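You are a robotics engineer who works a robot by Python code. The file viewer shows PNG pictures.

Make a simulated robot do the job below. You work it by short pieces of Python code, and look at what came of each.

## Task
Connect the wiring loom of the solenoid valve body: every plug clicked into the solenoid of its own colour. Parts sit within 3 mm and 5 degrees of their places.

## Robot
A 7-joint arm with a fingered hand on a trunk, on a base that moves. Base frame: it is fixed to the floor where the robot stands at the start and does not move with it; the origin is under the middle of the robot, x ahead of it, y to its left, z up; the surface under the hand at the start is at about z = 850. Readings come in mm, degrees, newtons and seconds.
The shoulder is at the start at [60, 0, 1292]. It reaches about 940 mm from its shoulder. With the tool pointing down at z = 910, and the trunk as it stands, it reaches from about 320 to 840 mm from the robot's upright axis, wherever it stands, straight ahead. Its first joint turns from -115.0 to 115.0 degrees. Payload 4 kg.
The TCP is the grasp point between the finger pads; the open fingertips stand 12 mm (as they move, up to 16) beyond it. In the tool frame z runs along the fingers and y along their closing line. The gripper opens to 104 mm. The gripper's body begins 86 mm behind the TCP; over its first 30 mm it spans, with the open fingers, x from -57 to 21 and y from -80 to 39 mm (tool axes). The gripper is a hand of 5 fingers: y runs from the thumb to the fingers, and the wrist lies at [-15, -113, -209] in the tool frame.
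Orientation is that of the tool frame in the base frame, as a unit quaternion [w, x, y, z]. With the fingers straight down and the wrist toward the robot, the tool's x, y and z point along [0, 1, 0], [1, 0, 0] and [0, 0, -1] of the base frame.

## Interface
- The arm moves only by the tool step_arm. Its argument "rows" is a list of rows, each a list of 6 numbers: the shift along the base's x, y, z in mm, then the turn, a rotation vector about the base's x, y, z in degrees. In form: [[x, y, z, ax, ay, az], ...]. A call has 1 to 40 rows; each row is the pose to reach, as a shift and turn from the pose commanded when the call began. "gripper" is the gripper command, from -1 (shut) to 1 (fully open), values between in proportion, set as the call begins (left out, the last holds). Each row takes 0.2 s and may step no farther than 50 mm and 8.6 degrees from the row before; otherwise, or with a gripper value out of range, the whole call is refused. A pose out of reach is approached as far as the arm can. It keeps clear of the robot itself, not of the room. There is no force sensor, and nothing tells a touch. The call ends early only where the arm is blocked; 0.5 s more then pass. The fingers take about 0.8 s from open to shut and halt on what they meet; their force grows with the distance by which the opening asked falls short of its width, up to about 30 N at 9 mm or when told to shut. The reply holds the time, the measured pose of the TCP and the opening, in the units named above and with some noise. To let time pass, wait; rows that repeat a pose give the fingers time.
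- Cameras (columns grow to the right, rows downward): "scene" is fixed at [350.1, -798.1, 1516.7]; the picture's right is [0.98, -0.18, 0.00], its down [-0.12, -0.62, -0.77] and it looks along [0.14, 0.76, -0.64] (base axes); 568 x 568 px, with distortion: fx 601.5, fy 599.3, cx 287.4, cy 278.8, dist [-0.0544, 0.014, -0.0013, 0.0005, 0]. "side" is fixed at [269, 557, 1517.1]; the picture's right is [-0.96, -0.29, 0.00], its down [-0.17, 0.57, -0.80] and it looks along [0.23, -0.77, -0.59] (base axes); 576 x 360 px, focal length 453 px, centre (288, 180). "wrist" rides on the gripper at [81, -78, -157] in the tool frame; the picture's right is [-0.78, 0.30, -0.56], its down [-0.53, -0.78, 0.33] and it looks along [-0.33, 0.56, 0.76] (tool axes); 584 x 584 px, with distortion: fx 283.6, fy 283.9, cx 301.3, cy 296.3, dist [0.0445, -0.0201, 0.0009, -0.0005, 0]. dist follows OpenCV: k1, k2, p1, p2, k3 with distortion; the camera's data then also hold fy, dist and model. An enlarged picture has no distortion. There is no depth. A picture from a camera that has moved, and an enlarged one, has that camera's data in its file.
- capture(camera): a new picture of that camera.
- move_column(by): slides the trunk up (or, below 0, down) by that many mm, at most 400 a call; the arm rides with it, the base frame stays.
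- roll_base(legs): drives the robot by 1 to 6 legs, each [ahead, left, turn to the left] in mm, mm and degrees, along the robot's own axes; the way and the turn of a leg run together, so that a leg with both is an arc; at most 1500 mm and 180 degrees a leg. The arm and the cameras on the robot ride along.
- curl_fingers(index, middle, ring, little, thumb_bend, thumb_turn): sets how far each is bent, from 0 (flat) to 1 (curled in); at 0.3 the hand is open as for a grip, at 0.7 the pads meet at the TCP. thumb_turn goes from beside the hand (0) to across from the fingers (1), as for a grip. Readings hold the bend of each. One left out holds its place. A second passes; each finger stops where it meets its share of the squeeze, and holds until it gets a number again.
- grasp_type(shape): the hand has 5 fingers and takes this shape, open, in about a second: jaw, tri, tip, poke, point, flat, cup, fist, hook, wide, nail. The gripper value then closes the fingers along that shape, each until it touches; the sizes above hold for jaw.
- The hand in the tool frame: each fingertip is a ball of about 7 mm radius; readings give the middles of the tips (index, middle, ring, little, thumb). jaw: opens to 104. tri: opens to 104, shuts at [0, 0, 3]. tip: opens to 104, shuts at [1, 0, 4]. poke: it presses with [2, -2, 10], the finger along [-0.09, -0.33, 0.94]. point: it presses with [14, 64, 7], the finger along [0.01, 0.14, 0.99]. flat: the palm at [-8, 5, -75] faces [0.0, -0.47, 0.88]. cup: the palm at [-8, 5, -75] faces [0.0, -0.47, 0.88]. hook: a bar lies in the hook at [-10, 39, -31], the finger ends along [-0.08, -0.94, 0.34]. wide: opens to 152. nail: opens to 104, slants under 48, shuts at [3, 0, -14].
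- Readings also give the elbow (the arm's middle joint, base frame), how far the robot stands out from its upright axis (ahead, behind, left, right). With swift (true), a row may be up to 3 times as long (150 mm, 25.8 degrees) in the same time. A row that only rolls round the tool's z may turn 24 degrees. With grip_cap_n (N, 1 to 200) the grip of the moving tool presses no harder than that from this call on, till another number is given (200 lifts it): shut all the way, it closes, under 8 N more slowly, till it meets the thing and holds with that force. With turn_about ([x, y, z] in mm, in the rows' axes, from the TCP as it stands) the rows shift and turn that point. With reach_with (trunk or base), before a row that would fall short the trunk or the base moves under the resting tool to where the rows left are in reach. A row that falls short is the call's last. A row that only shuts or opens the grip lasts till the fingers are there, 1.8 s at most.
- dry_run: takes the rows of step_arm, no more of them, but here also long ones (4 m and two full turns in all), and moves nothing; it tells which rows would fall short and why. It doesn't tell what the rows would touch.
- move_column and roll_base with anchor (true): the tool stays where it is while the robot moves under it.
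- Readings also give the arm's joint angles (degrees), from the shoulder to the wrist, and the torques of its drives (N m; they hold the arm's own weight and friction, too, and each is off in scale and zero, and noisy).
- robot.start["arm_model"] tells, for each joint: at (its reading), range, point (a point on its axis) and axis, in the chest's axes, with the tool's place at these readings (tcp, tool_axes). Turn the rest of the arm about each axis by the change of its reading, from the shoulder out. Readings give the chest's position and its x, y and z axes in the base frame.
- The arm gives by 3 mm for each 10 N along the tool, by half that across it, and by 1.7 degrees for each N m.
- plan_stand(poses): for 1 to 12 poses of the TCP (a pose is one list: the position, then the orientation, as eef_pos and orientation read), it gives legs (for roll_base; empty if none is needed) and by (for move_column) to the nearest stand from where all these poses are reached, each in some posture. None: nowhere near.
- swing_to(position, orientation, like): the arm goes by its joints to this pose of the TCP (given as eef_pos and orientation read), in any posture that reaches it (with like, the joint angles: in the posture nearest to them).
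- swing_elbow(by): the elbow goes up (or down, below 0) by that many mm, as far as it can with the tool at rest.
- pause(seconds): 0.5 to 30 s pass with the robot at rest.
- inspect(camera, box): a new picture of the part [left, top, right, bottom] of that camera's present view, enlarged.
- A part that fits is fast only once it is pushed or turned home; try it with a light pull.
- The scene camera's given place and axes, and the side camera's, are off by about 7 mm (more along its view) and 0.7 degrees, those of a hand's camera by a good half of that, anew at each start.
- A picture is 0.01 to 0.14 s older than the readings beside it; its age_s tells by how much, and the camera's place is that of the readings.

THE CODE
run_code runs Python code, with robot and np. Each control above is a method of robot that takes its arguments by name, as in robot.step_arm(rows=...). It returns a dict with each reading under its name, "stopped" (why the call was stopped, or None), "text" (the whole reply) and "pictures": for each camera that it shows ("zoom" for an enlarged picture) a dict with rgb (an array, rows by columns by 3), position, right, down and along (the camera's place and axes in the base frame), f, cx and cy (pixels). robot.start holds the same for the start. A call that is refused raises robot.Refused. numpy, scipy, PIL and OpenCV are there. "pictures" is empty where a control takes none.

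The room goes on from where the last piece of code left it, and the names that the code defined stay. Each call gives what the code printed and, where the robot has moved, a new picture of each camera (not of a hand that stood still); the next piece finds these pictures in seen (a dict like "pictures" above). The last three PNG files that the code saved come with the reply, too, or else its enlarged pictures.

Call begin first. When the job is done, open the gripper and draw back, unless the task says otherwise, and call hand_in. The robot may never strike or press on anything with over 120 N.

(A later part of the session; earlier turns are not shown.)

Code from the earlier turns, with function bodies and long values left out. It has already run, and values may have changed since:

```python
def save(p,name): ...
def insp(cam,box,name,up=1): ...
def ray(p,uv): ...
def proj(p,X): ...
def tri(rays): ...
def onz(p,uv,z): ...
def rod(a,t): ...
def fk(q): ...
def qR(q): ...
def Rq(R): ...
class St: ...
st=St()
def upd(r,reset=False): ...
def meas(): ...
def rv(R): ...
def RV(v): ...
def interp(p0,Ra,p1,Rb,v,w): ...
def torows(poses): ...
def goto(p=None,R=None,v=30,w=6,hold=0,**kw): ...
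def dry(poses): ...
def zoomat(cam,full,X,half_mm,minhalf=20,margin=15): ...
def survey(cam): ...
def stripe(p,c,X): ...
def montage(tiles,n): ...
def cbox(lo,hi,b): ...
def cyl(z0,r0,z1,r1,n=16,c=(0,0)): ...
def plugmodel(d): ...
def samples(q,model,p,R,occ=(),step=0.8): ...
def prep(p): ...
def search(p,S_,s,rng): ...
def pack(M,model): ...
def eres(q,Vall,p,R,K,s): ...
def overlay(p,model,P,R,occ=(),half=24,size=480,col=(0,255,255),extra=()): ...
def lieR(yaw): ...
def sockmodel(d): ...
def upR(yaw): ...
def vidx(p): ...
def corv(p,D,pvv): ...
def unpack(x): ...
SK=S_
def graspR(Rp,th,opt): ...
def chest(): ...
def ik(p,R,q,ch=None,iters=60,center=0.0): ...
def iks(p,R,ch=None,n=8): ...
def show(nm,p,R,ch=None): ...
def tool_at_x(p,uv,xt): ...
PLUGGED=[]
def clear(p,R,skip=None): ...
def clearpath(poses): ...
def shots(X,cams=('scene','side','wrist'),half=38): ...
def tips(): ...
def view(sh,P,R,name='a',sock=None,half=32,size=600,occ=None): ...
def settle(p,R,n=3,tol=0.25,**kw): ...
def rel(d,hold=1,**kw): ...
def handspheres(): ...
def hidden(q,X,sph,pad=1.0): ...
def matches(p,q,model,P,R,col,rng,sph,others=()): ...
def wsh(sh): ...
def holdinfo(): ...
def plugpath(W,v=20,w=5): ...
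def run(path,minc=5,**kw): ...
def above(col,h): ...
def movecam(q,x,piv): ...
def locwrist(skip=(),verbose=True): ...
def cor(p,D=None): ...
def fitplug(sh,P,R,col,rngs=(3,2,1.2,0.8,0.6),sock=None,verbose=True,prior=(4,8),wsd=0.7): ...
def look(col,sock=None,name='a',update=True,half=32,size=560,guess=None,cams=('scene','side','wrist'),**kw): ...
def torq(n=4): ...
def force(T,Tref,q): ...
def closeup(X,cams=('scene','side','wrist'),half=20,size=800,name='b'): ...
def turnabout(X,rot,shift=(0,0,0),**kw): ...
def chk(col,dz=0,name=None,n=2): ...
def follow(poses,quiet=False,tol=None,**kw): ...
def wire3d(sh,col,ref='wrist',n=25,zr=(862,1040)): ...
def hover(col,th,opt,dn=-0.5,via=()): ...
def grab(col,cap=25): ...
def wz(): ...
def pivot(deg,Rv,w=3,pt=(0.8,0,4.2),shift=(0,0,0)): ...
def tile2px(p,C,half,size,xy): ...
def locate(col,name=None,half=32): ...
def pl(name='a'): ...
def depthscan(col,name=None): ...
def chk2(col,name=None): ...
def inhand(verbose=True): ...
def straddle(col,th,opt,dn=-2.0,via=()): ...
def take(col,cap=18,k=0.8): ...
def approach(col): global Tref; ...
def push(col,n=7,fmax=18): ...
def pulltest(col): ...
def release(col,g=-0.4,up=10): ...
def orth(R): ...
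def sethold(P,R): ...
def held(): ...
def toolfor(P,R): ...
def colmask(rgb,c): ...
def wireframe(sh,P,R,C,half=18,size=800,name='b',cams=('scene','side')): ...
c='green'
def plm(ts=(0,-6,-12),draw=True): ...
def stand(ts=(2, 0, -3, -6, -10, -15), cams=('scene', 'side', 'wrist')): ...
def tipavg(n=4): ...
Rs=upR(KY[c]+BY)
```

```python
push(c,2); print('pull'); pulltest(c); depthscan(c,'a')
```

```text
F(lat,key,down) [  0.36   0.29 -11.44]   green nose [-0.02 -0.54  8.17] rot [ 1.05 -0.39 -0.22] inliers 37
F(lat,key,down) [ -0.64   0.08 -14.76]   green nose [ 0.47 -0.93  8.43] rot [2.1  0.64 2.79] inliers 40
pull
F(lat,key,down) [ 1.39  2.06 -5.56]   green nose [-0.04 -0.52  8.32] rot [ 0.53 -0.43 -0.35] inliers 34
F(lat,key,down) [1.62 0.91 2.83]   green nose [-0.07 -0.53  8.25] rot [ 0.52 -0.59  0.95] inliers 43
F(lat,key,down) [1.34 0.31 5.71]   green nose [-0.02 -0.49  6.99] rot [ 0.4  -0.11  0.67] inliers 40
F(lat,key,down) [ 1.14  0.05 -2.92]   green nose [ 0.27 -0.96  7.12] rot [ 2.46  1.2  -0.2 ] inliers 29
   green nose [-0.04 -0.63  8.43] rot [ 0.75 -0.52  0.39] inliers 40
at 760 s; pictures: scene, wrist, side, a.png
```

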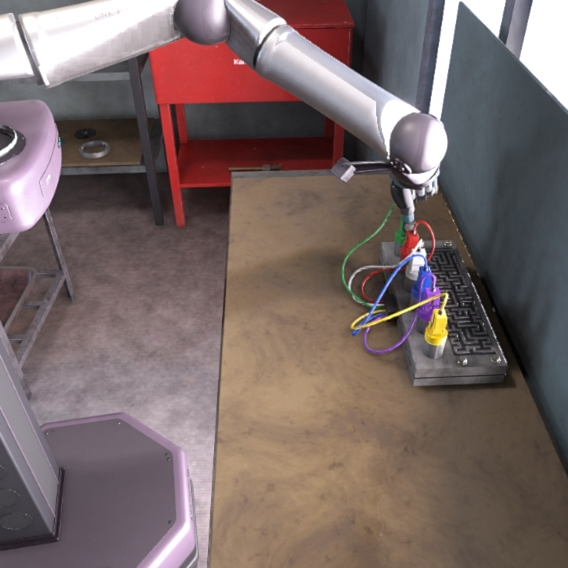

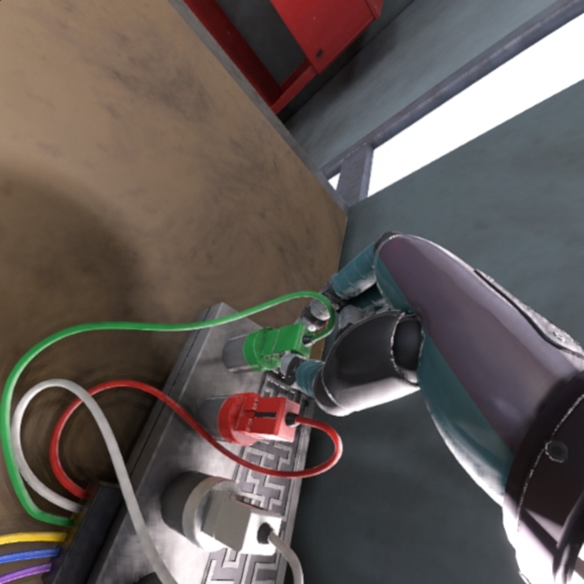

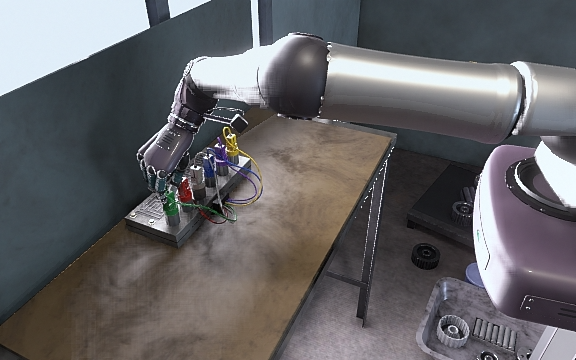

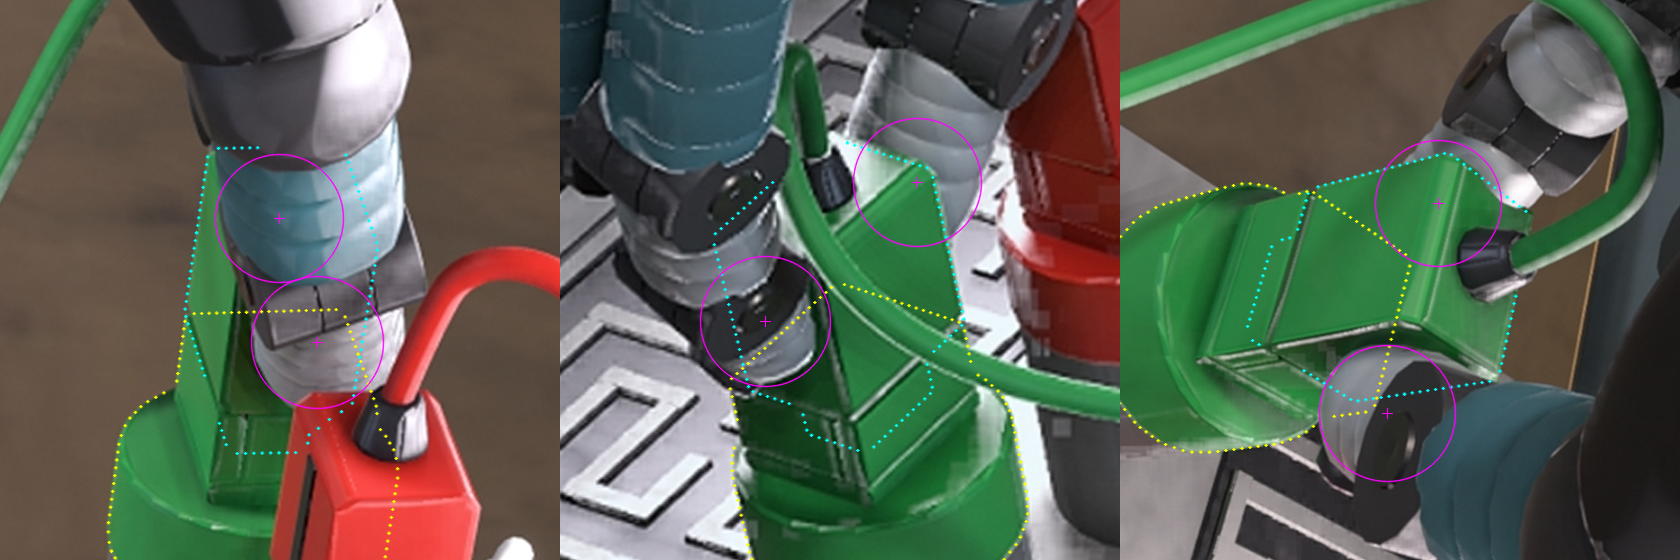

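```python
goto(gripper=-0.66,grip_cap_n=10,hold=5); st.tol=8
goto(st.p+Rs@np.array([1.5,0,0])+[0,0,8],v=3); print(st.r['fingertips'][0],st.r['fingertips'][4])
goto(st.p+[3,1,20],v=5); goto(st.p+[8,3,35],v=8); goto(st.p+[-20,0,50],v=15); st.tol=6
if c not in PLUGGED: PLUGGED.append(c)
upd(robot.pause(seconds=1.5)); depthscan(c,'a'); depthscan('red','b')
```

```text
at [699.5, -32.4, 962.8] err [ 0.44 -2.54 -0.19] [-0.2   0.2  -0.03] q [-12.3, 83.4, -61.7, 60.2, -71.0, -84.4, 46.5] w 18.6
at [697.7, -30.3, 970.1] err [-1.58 -1.93 -0.89] [-0.21  0.09 -0.03] q [-12.7, 82.7, -61.9, 61.0, -71.4, -84.8, 46.7] w 18.7
[-0.5, 15.3, 3.9] [0.1, -18.8, 3.1]
at [701.6, -28.2, 990.8] err [-0.68 -0.83 -0.19] [-0.21  0.09 -0.03] q [-12.8, 81.0, -62.6, 60.5, -72.5, -85.6, 48.4] w 17.4
at [708.4, -26.5, 1024.8] err [-1.88 -2.13 -1.19] [-0.21  0.09 -0.03] q [-12.7, 78.1, -63.8, 59.1, -74.3, -87.0, 51.5] w 17.3
at [689.0, -24.3, 1076.0] err [-1.28  0.07  0.01] [-0.21  0.09 -0.03] q [-16.0, 72.8, -67.3, 65.3, -76.1, -91.2, 51.4] w 17.3
   green nose [0.6  0.01 8.14] rot [-0.47  1.44 -1.07] inliers 109
   red nose [-0.17  0.41  7.16] rot [-1.8  -0.33 -2.02] inliers 137
at 769 s; pictures: scene, wrist, side, a.png, b.png
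```

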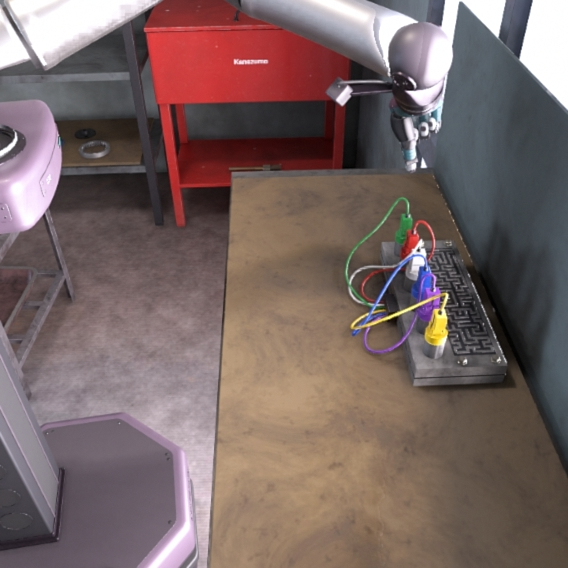

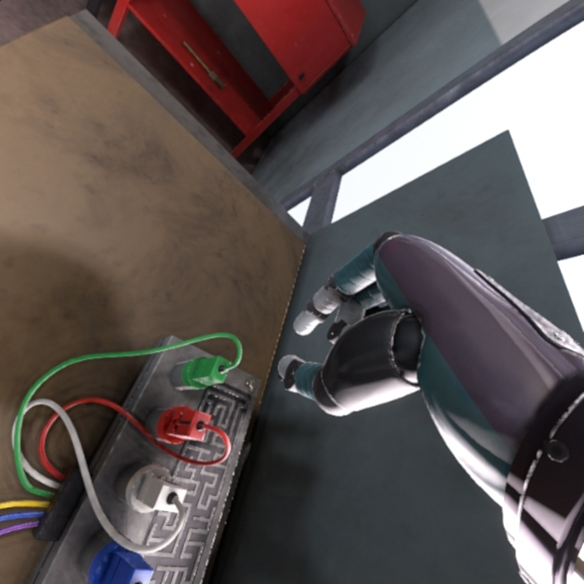

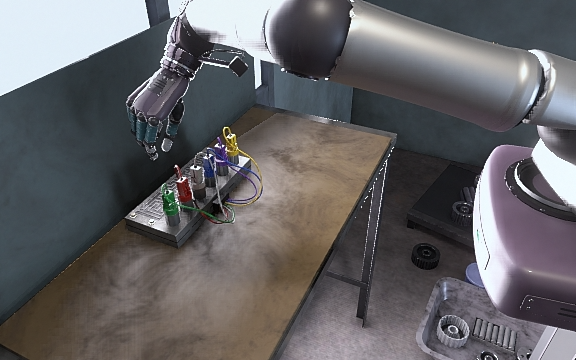

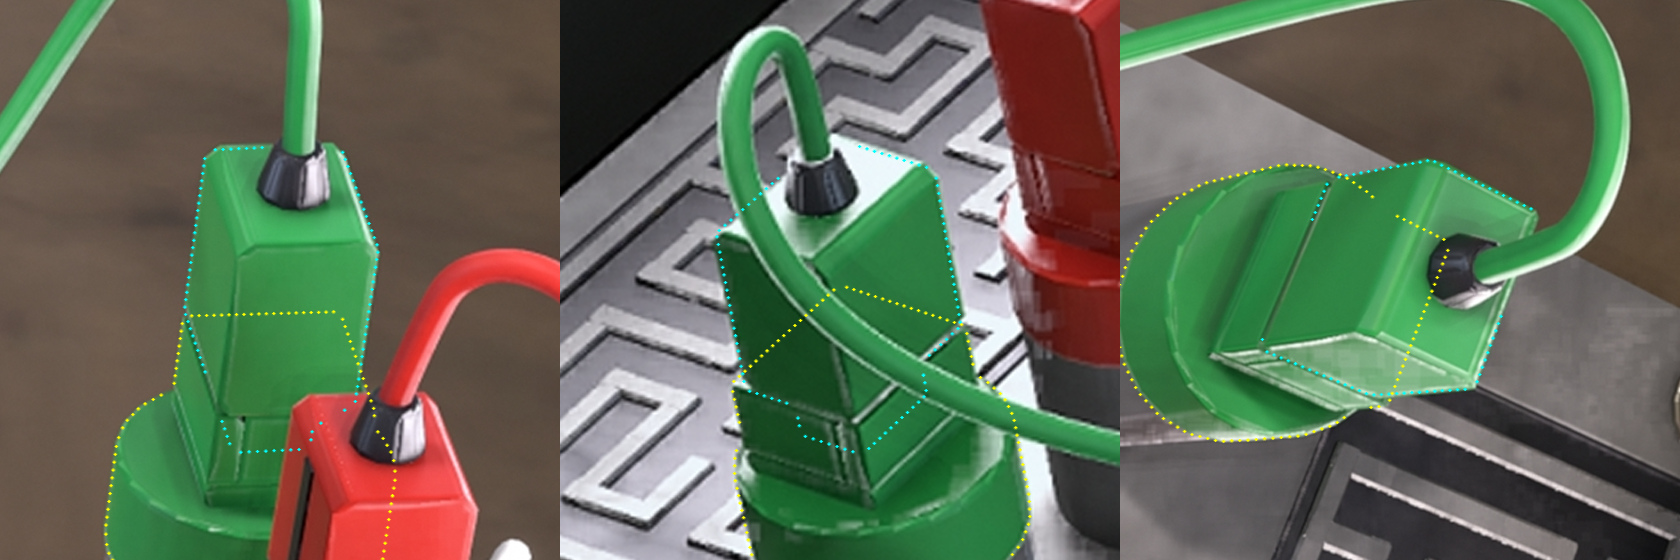

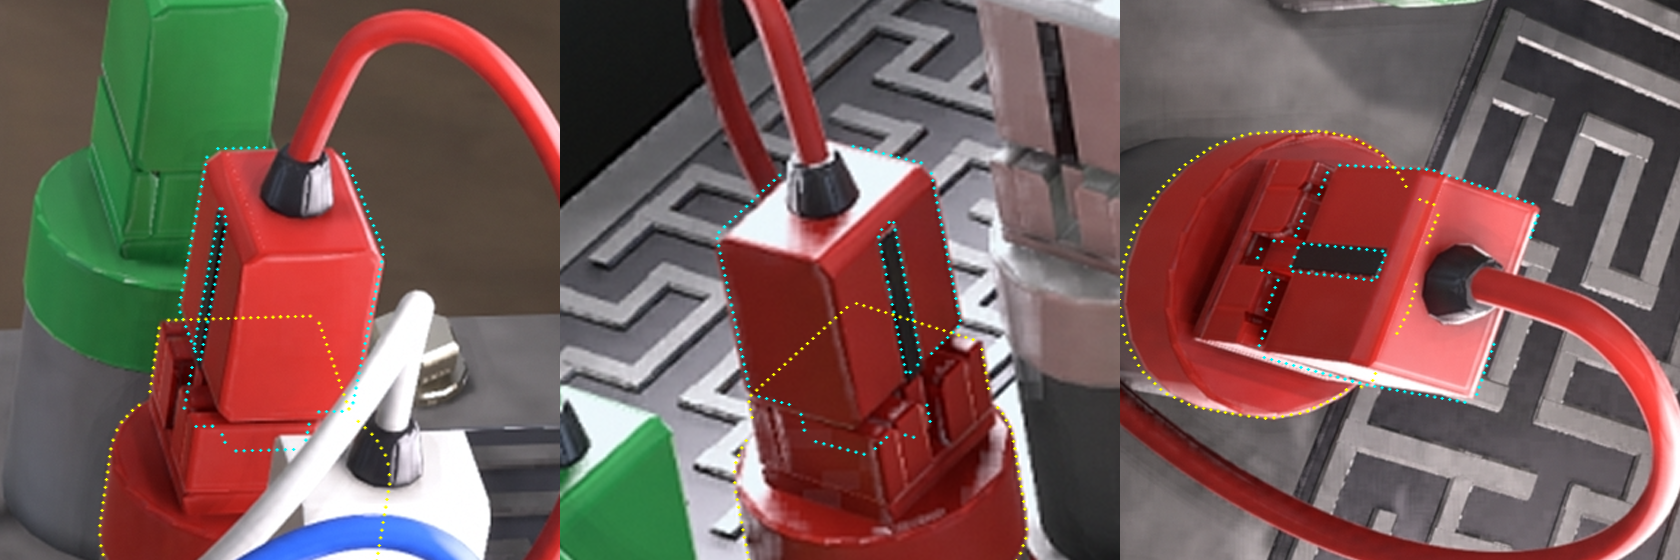

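```python
for col in ['green','red','red','white']: depthscan(col)
run(interp(st.p,st.R,st.p+[-15,-130,0],st.R,20,5),minc=20)
for col in ['red','white','blue','purple','yellow']: depthscan(col)
closeup(SK['red']+[0,0,2],('scene','side','wrist'),20,640)
```

```text
green nose [0.61 0.04 8.21] rot [-0.48  1.33 -1.2 ] inliers 109
   red nose [-0.17  0.41  7.14] rot [-1.79 -0.36 -1.97] inliers 136
   red nose [-0.29  0.32  7.79] rot [-1.28 -0.46 -1.51] inliers 134
   white nose [-0.4  -1.05  8.09] rot [ 2.16 -0.46 -0.01] inliers 118
{'table': (218.1, 'iDIP'), 'wall': (90.3, 'lPIP'), 'body': (180.4, 'iDIP'), 'sock': (101.9, 'iDIP')}
at [671.6, -157.2, 1075.8] err [-3.68 -2.83 -0.19] [-0.2   0.2  -0.03] q [0.7, 75.2, -66.5, 55.6, -78.3, -97.7, 46.8] w 17.3
   red nose [-0.48  0.21  7.76] rot [-1.08 -1.   -2.11] inliers 160
   white nose [-0.51 -0.02  8.05] rot [-0.6  -0.81  0.45] inliers 121
   blue nose [0.06 0.23 7.57] rot [-0.79  0.05  0.42] inliers 101
   purple nose [-0.15  0.42  7.73] rot [-1.06 -0.39 -1.13] inliers 104
   yellow nose [0.45 0.34 7.67] rot [-0.41  0.88  1.63] inliers 146
at 772 s; pictures: scene, wrist, side, b.png
```

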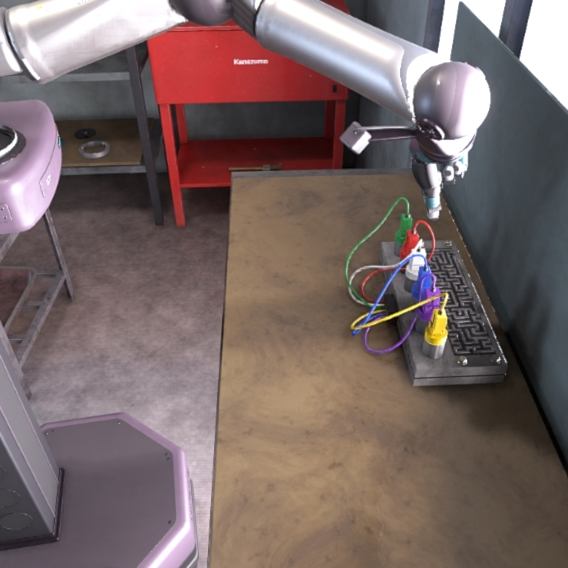

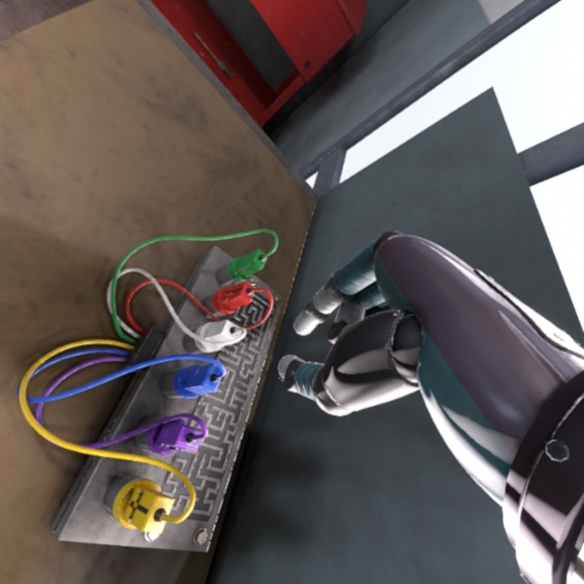

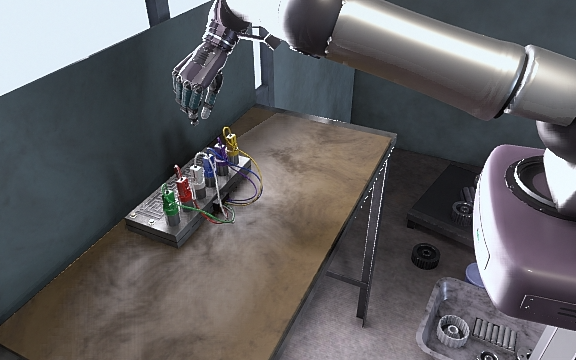

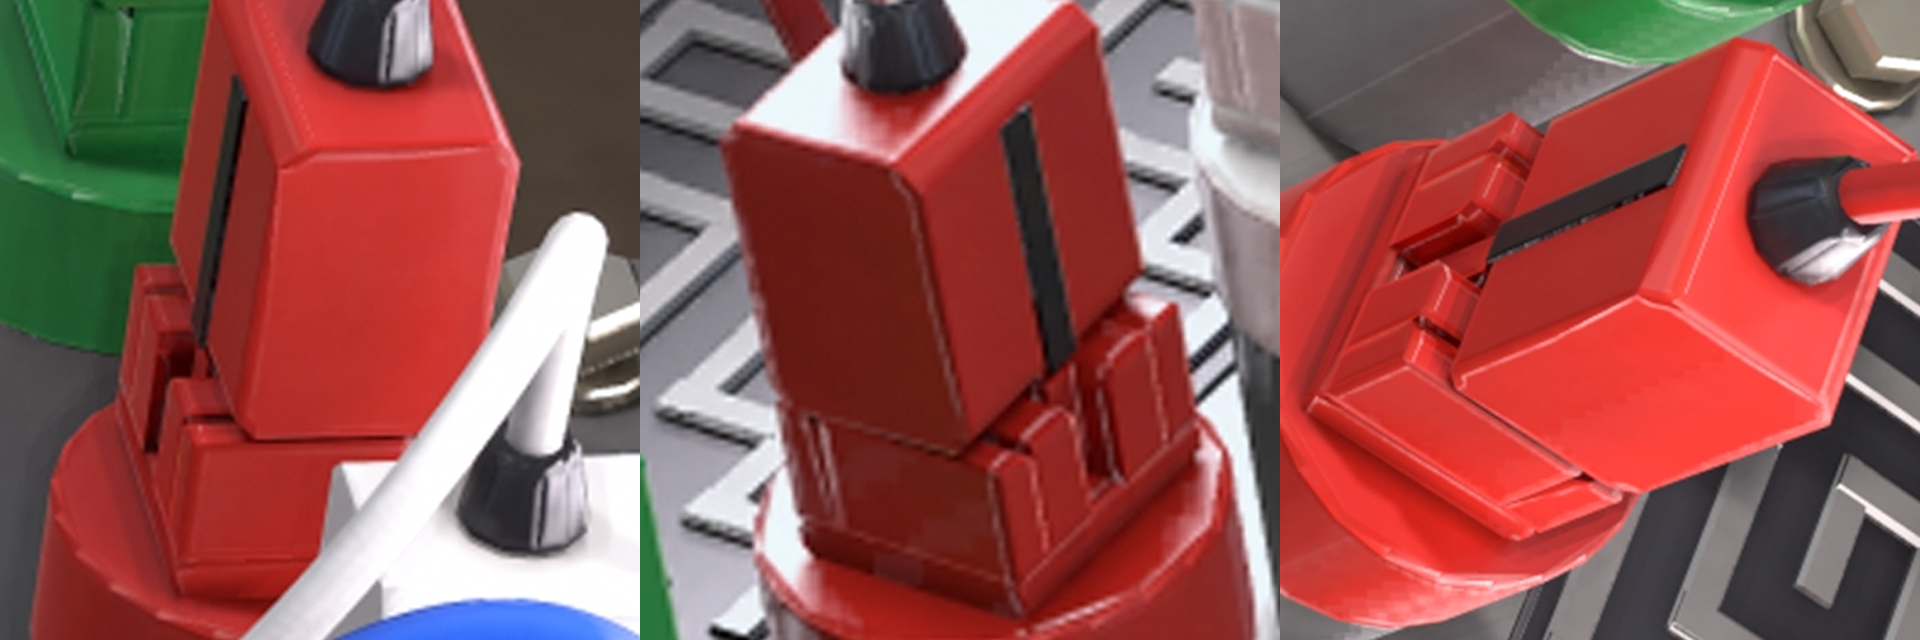

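```python
run(interp(st.p,st.R,np.array([520.,-130,1110]),st.R,20,5),minc=20)
goto(gripper=1,grip_cap_n=200,hold=5); upd(robot.pause(seconds=5))
for col in ['green','red','white','blue','purple','yellow']: depthscan(col)
closeup((SK['white']+SK['blue'])/2+[-20,0,-10],('scene','side'),150,900)
```

```text
{'table': (221.8, 'iDIP'), 'wall': (107.8, 'lPIP'), 'body': (184.1, 'iDIP'), 'sock': (106.3, 'iDIP')}
at [519.9, -131.2, 1112.2] err [-0.1 -1.2  2.2] [-0.21  0.09 -0.03] q [-11.8, 57.6, -68.0, 94.1, -93.7, -98.8, 25.6] w 17.3
at [520.0, -131.2, 1112.2] err [ 0.  -1.2  2.2] [-0.2   0.2  -0.03] q [-11.7, 57.6, -68.0, 94.1, -93.8, -98.9, 25.6] w 93.8
   green nose [0.56 0.13 8.04] rot [-0.71  1.21 -1.41] inliers 97
   red nose [-0.22  0.13  7.72] rot [-0.86 -0.28 -2.01] inliers 152
   white nose [-0.26  0.39  8.13] rot [-1.43 -0.2  -0.41] inliers 94
   blue nose [-0.11  0.19  7.65] rot [-0.63 -0.18  0.01] inliers 69
   purple nose [-0.13  0.39  7.72] rot [-0.91 -0.32 -0.84] inliers 92
   yellow nose [0.17 0.37 7.63] rot [-0.57 -0.07  1.34] inliers 178
at 799 s; pictures: scene, wrist, side, b.png
```

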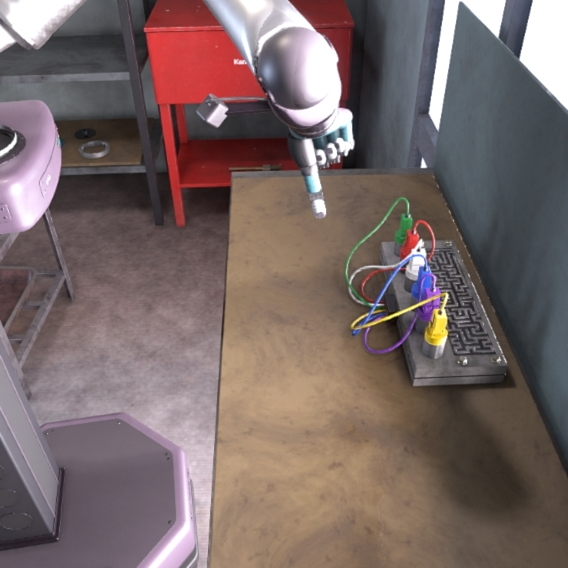

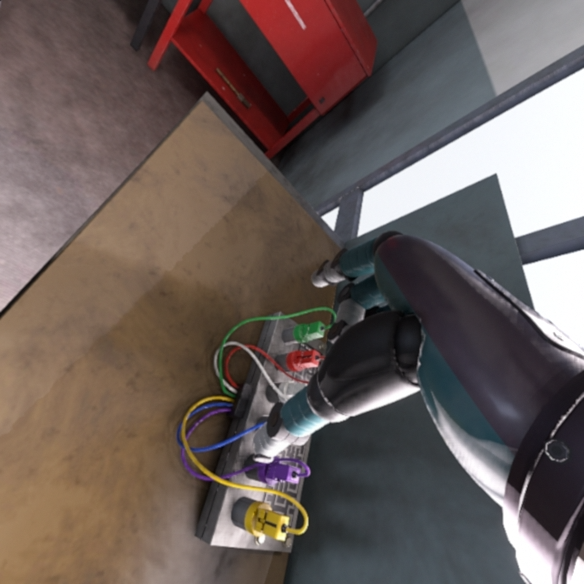

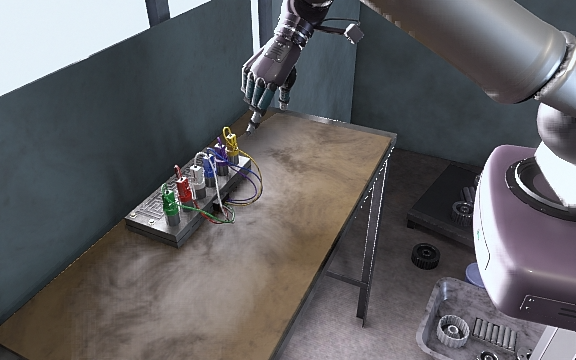

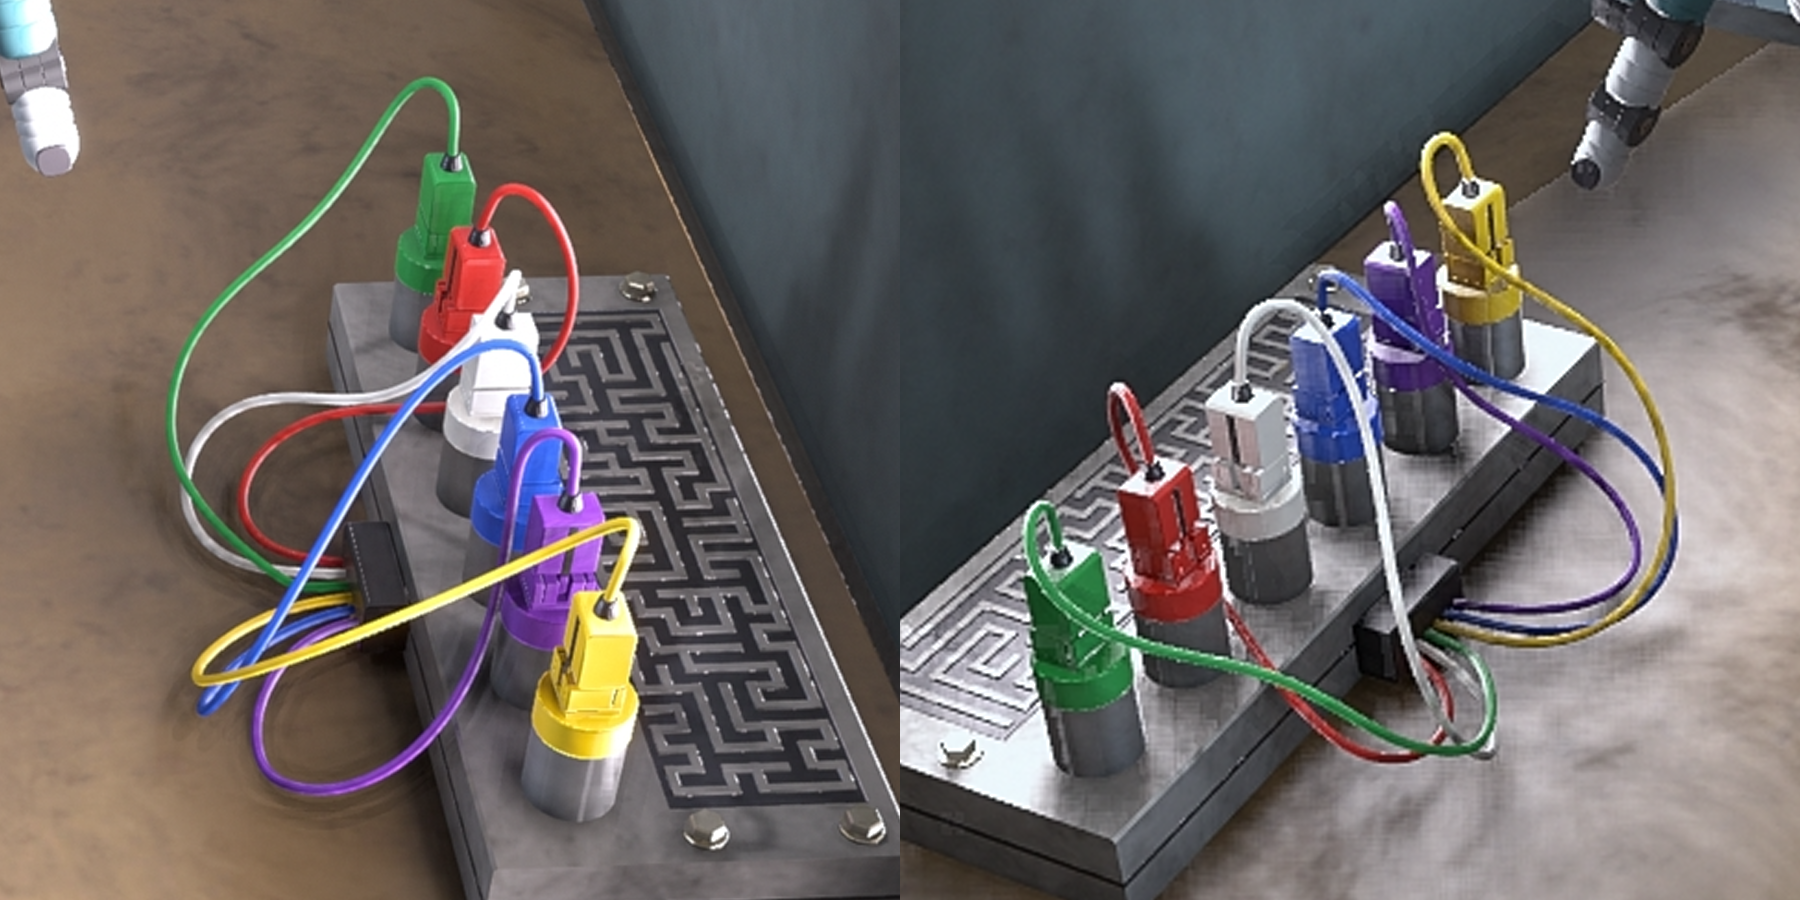

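Request:
hand_in()

```text
Handed in.
```

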